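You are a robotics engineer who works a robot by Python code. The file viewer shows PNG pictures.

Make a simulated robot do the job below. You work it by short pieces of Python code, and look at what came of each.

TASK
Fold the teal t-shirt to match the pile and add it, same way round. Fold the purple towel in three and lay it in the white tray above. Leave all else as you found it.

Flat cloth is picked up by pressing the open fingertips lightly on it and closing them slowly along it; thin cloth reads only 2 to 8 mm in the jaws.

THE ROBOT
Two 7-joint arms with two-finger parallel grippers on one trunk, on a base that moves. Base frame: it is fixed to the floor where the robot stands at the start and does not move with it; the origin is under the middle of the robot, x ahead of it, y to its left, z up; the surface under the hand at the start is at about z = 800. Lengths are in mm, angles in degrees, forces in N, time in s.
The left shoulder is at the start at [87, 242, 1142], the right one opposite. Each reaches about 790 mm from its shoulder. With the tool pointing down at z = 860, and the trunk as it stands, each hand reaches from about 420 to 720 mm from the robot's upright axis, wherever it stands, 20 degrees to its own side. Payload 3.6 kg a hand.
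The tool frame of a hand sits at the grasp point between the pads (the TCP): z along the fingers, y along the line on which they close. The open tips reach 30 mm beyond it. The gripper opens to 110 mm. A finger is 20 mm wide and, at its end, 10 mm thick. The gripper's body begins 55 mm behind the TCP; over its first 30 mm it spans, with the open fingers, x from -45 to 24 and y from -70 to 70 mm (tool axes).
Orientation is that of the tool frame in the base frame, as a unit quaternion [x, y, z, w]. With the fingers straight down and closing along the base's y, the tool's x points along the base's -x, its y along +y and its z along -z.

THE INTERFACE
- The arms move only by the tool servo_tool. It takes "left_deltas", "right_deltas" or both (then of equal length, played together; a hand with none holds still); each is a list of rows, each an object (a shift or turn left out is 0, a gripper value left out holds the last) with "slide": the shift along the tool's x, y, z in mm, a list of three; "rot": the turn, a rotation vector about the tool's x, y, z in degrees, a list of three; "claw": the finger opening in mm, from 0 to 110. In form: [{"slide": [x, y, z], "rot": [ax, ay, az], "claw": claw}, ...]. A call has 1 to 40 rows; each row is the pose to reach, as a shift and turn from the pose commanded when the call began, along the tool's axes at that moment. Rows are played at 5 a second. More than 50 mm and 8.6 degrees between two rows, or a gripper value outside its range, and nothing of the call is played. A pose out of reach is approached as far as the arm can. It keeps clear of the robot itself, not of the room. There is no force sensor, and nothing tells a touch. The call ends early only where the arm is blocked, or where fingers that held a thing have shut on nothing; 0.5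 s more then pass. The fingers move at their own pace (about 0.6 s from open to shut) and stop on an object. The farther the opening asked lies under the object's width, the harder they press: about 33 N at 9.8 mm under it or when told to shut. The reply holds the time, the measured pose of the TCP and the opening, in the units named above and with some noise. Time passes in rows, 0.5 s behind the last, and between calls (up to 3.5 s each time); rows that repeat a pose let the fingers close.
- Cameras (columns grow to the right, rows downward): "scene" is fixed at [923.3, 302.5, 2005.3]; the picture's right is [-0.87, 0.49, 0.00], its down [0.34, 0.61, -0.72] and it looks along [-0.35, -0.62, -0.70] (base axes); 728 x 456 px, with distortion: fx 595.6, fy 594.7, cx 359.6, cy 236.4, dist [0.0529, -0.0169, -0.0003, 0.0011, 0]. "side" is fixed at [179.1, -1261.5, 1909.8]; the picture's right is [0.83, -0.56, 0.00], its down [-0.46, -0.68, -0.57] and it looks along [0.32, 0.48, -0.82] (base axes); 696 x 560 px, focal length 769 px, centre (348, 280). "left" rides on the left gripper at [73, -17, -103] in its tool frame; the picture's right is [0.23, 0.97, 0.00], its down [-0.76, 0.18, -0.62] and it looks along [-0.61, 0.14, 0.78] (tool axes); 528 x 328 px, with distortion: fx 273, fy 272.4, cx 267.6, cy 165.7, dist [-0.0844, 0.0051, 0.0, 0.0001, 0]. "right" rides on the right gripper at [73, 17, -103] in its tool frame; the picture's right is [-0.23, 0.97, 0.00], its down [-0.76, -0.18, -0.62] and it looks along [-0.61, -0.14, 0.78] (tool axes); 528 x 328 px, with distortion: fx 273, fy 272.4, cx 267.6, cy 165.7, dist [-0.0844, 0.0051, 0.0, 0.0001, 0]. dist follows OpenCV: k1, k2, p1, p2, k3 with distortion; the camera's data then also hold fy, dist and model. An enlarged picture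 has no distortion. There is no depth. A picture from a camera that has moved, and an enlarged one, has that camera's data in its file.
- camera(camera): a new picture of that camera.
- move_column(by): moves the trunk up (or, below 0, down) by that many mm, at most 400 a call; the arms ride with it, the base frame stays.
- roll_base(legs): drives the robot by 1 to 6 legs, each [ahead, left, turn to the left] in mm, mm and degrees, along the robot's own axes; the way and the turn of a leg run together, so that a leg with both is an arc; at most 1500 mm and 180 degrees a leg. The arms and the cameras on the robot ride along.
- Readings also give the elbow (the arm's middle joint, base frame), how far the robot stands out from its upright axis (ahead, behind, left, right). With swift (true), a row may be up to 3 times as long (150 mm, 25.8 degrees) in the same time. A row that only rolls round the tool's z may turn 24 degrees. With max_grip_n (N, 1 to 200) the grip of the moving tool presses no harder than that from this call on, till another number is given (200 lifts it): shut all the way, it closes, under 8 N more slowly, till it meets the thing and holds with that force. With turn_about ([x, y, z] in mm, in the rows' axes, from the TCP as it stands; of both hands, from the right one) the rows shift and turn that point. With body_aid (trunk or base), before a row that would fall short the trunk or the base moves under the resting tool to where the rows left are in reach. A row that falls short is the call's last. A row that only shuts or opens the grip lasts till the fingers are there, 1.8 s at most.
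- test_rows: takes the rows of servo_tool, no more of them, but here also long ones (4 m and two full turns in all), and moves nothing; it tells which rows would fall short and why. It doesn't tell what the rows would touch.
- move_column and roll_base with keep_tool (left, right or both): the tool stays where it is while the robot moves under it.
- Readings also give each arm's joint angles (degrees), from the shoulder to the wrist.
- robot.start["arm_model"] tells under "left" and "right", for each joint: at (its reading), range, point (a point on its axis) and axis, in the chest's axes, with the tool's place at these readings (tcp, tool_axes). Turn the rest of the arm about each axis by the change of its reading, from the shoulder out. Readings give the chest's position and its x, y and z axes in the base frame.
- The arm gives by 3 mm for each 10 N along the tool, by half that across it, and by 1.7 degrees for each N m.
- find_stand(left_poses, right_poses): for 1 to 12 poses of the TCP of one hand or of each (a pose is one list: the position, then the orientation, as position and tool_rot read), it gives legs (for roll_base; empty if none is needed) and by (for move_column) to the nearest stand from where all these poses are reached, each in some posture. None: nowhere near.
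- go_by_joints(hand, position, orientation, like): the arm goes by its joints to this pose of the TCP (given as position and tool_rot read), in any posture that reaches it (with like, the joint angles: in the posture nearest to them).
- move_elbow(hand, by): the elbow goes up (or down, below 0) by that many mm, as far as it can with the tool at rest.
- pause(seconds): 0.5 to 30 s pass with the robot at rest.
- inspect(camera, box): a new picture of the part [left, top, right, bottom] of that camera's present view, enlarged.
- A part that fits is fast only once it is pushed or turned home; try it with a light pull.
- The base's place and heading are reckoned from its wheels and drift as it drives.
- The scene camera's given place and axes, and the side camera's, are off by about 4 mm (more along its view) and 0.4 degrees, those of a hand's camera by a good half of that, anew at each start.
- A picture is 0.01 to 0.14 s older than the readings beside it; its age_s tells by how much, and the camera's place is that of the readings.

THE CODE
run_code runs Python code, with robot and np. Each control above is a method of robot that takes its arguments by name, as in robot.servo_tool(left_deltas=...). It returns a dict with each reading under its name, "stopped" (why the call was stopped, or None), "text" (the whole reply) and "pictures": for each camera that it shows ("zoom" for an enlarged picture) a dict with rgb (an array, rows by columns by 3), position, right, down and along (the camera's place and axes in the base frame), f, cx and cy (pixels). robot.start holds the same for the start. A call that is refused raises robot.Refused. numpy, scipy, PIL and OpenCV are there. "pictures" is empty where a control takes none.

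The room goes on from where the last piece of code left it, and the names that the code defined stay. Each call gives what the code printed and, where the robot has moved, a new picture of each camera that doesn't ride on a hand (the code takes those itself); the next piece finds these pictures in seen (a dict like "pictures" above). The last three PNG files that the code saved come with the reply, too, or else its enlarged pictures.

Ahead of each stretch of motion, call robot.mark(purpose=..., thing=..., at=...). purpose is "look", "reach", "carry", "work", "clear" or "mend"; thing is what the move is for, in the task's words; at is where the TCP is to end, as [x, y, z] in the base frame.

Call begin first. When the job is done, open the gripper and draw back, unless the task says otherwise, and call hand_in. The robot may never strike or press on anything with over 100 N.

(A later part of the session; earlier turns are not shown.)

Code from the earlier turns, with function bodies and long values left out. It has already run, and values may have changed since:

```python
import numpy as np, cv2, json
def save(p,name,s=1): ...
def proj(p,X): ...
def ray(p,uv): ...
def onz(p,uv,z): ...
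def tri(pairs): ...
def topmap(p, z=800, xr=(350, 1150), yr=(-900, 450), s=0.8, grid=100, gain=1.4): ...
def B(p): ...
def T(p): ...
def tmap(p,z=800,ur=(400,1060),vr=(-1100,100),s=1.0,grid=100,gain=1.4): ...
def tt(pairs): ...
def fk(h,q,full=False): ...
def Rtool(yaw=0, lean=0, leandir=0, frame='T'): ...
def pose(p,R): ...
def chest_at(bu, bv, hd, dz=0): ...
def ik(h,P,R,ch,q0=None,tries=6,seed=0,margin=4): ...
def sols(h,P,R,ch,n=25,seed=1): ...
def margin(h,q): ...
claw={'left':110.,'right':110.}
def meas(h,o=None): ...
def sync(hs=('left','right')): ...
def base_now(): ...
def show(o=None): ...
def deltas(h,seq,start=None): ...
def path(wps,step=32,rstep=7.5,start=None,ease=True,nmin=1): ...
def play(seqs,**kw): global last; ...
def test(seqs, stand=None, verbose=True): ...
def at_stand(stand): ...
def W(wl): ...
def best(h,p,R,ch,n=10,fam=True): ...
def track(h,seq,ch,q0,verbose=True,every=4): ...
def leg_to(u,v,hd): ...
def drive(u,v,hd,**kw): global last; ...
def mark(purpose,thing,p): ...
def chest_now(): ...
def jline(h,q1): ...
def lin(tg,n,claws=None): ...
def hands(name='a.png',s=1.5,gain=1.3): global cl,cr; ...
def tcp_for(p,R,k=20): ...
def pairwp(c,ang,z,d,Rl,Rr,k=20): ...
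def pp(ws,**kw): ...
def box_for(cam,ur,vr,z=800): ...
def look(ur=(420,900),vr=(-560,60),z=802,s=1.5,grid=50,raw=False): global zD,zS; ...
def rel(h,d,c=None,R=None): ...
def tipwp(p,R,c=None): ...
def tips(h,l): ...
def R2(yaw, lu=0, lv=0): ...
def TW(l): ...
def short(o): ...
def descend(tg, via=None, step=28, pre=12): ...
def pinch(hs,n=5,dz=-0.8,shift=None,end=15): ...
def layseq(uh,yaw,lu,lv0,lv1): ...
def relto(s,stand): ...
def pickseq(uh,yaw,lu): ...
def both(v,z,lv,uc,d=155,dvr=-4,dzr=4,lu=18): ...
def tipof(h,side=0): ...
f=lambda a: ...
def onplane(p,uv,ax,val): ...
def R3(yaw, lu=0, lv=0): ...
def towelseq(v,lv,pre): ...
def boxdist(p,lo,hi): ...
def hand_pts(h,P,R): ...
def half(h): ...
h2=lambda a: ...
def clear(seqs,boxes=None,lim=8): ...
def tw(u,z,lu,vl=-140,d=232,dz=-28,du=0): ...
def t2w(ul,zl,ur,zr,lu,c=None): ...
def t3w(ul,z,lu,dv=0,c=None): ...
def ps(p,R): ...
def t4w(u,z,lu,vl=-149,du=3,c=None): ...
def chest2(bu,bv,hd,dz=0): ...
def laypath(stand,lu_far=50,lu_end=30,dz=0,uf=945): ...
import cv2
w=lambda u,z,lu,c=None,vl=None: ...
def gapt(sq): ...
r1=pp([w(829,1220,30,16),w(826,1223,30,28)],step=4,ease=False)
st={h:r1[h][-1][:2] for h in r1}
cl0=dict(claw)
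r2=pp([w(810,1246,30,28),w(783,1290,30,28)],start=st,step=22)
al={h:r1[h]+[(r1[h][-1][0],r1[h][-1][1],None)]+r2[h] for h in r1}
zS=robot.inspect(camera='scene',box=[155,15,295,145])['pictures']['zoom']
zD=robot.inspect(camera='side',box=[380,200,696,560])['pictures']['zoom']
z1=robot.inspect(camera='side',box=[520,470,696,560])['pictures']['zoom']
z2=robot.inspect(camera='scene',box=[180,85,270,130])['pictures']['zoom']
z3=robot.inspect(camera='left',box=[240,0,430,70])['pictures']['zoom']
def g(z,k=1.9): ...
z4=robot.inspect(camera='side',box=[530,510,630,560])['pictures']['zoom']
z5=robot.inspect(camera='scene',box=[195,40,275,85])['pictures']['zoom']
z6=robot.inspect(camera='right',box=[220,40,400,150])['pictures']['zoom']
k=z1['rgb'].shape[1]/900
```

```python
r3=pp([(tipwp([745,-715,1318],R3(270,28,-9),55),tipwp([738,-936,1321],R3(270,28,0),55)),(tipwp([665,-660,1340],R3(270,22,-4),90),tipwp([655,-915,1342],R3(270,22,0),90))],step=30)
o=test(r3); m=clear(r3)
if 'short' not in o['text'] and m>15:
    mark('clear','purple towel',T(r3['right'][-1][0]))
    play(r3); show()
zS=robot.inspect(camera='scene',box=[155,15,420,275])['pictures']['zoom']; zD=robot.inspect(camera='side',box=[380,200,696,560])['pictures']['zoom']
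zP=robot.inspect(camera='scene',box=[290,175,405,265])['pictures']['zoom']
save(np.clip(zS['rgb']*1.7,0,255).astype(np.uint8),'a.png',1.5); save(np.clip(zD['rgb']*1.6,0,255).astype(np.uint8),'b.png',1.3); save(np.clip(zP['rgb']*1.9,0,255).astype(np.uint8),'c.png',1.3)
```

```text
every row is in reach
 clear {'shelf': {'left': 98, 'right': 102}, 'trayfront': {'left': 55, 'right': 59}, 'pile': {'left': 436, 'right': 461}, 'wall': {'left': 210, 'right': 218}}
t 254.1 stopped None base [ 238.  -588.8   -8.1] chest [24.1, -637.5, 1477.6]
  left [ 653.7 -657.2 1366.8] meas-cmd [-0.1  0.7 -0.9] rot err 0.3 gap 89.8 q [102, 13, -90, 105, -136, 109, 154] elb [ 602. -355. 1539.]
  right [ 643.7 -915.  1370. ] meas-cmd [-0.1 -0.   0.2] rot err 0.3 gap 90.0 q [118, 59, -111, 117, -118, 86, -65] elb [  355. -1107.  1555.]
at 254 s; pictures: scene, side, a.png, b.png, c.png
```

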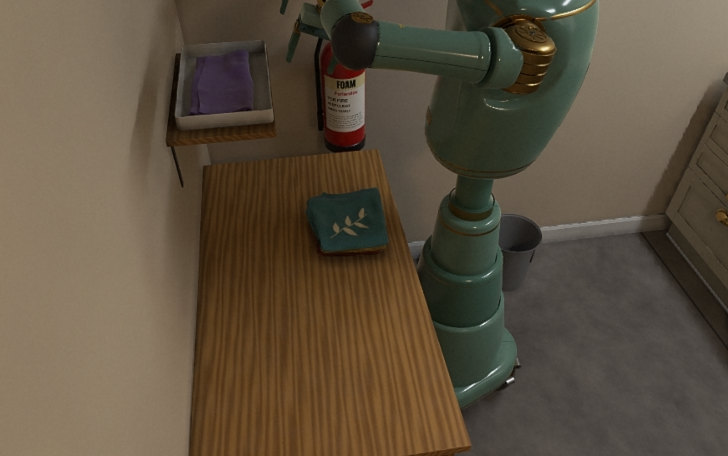

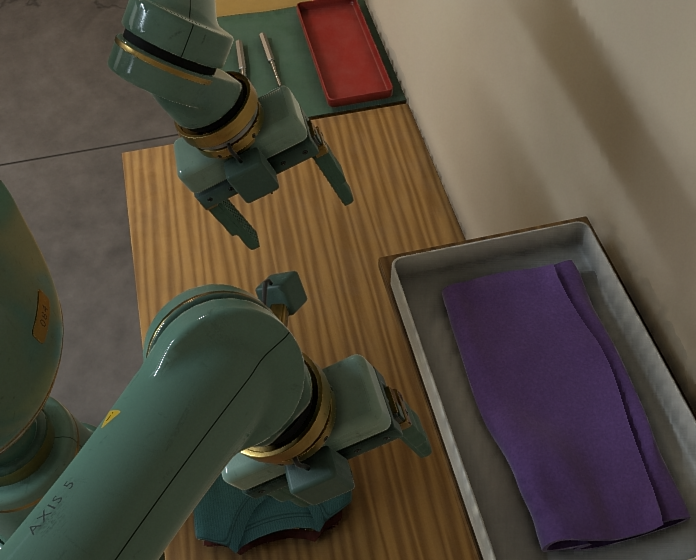

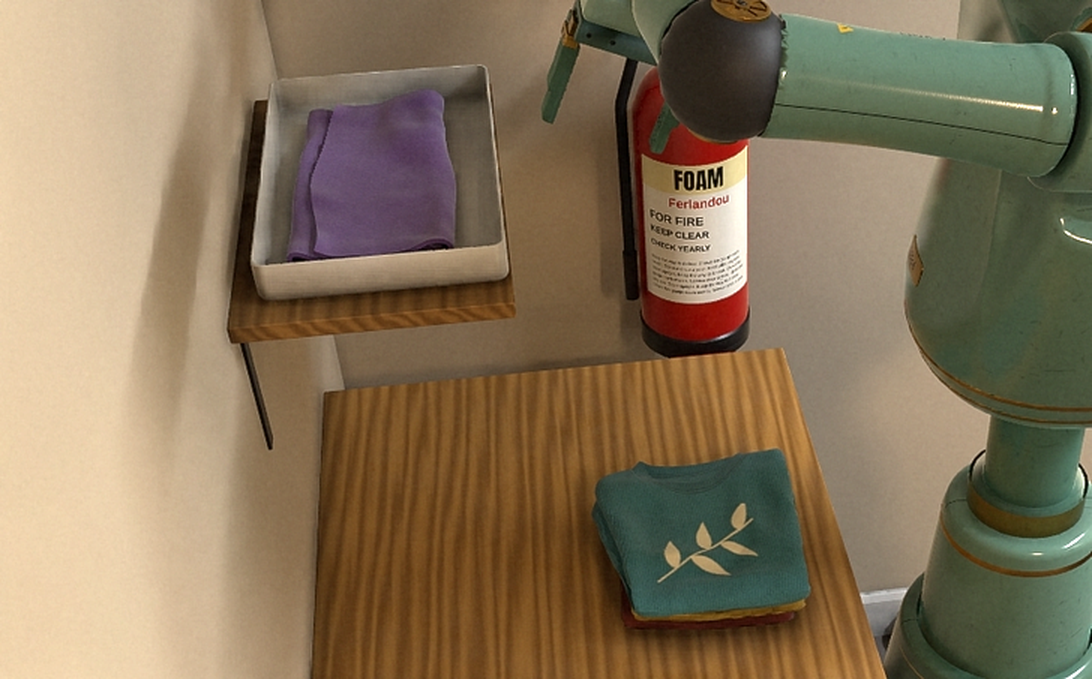

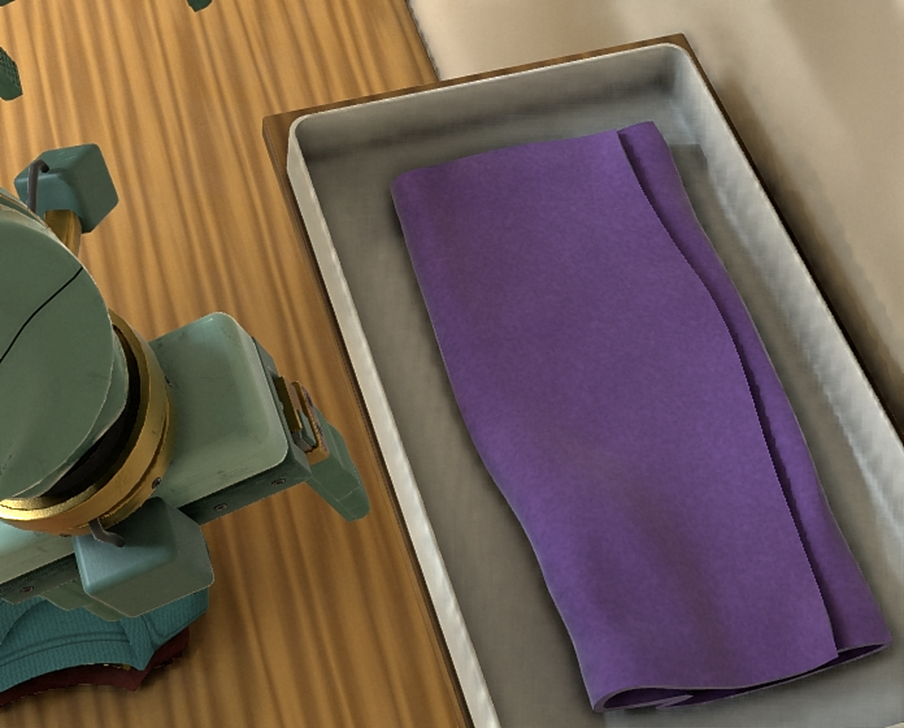

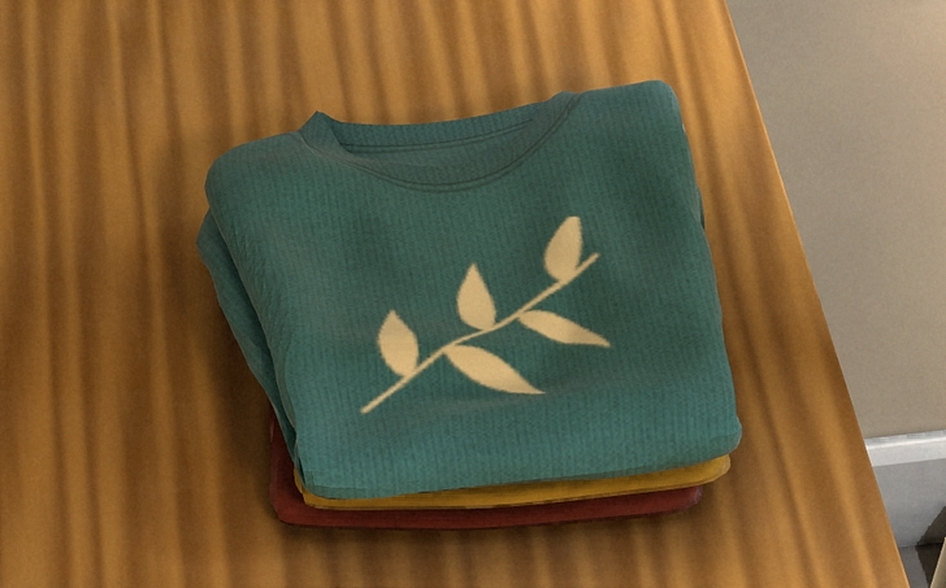

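```python
p0=robot.start['pictures']
sc=robot.camera(camera='scene')['pictures']['scene']; sd=robot.camera(camera='side')['pictures']['side']
save(np.clip(np.vstack([p0['scene']['rgb'],sc['rgb']])*1.5,0,255).astype(np.uint8),'a.png',1.3)
save(np.clip(np.hstack([p0['side']['rgb'],sd['rgb']])*1.4,0,255).astype(np.uint8),'b.png',1.0)
```

```text
at 254 s; pictures: a.png, b.png
```

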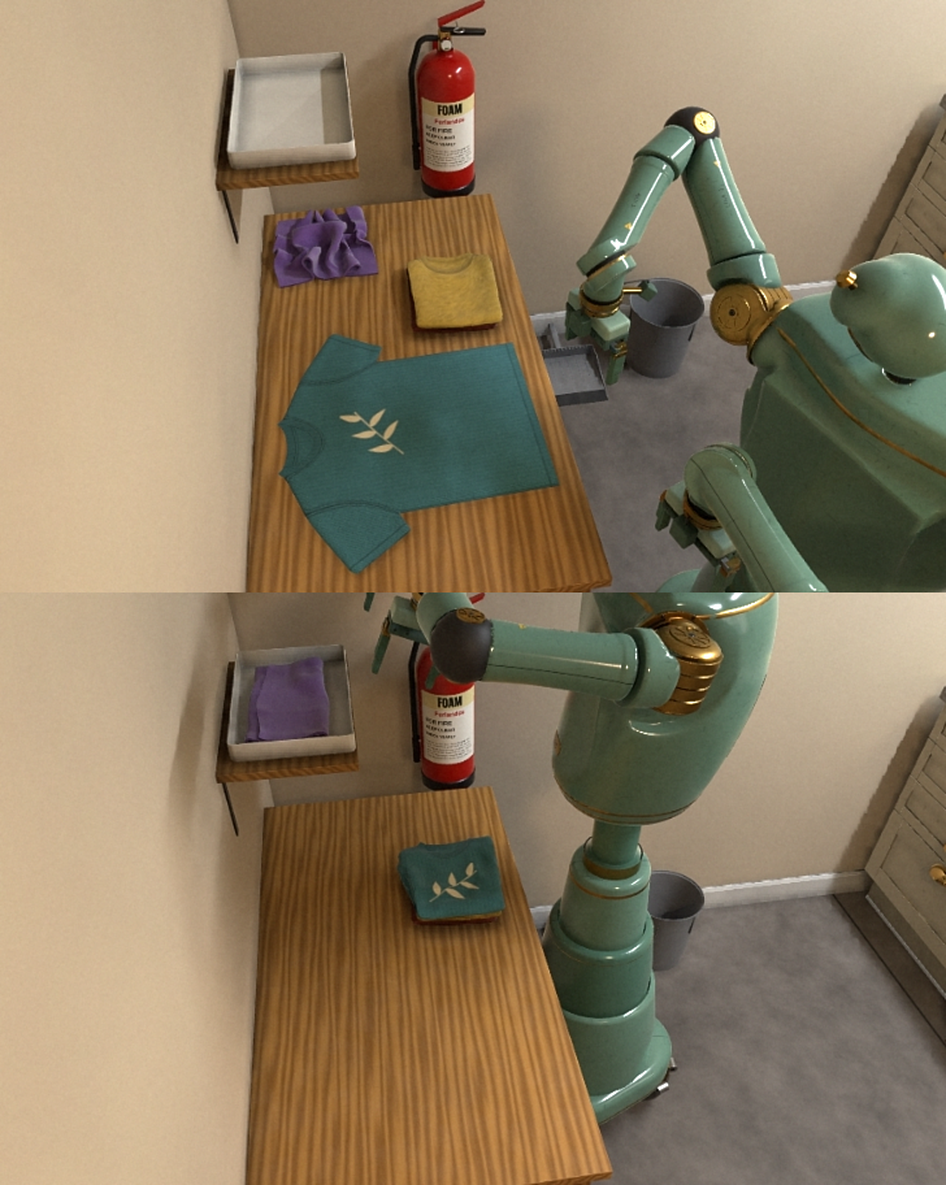

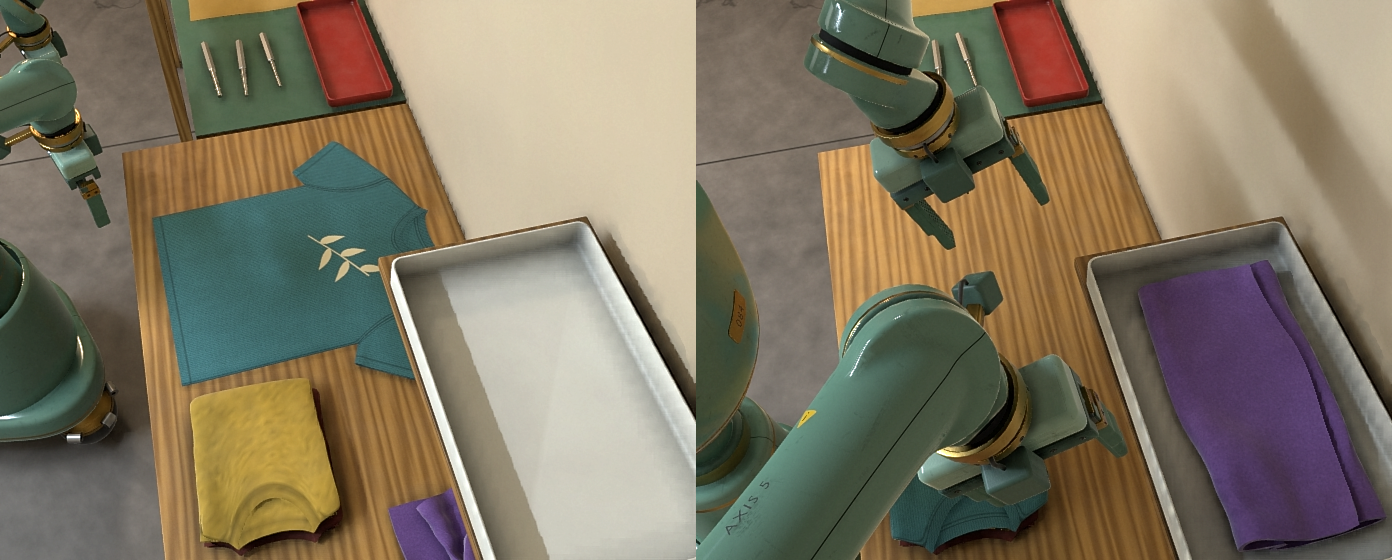

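Request:
hand_in()

```text
Handed in.
```

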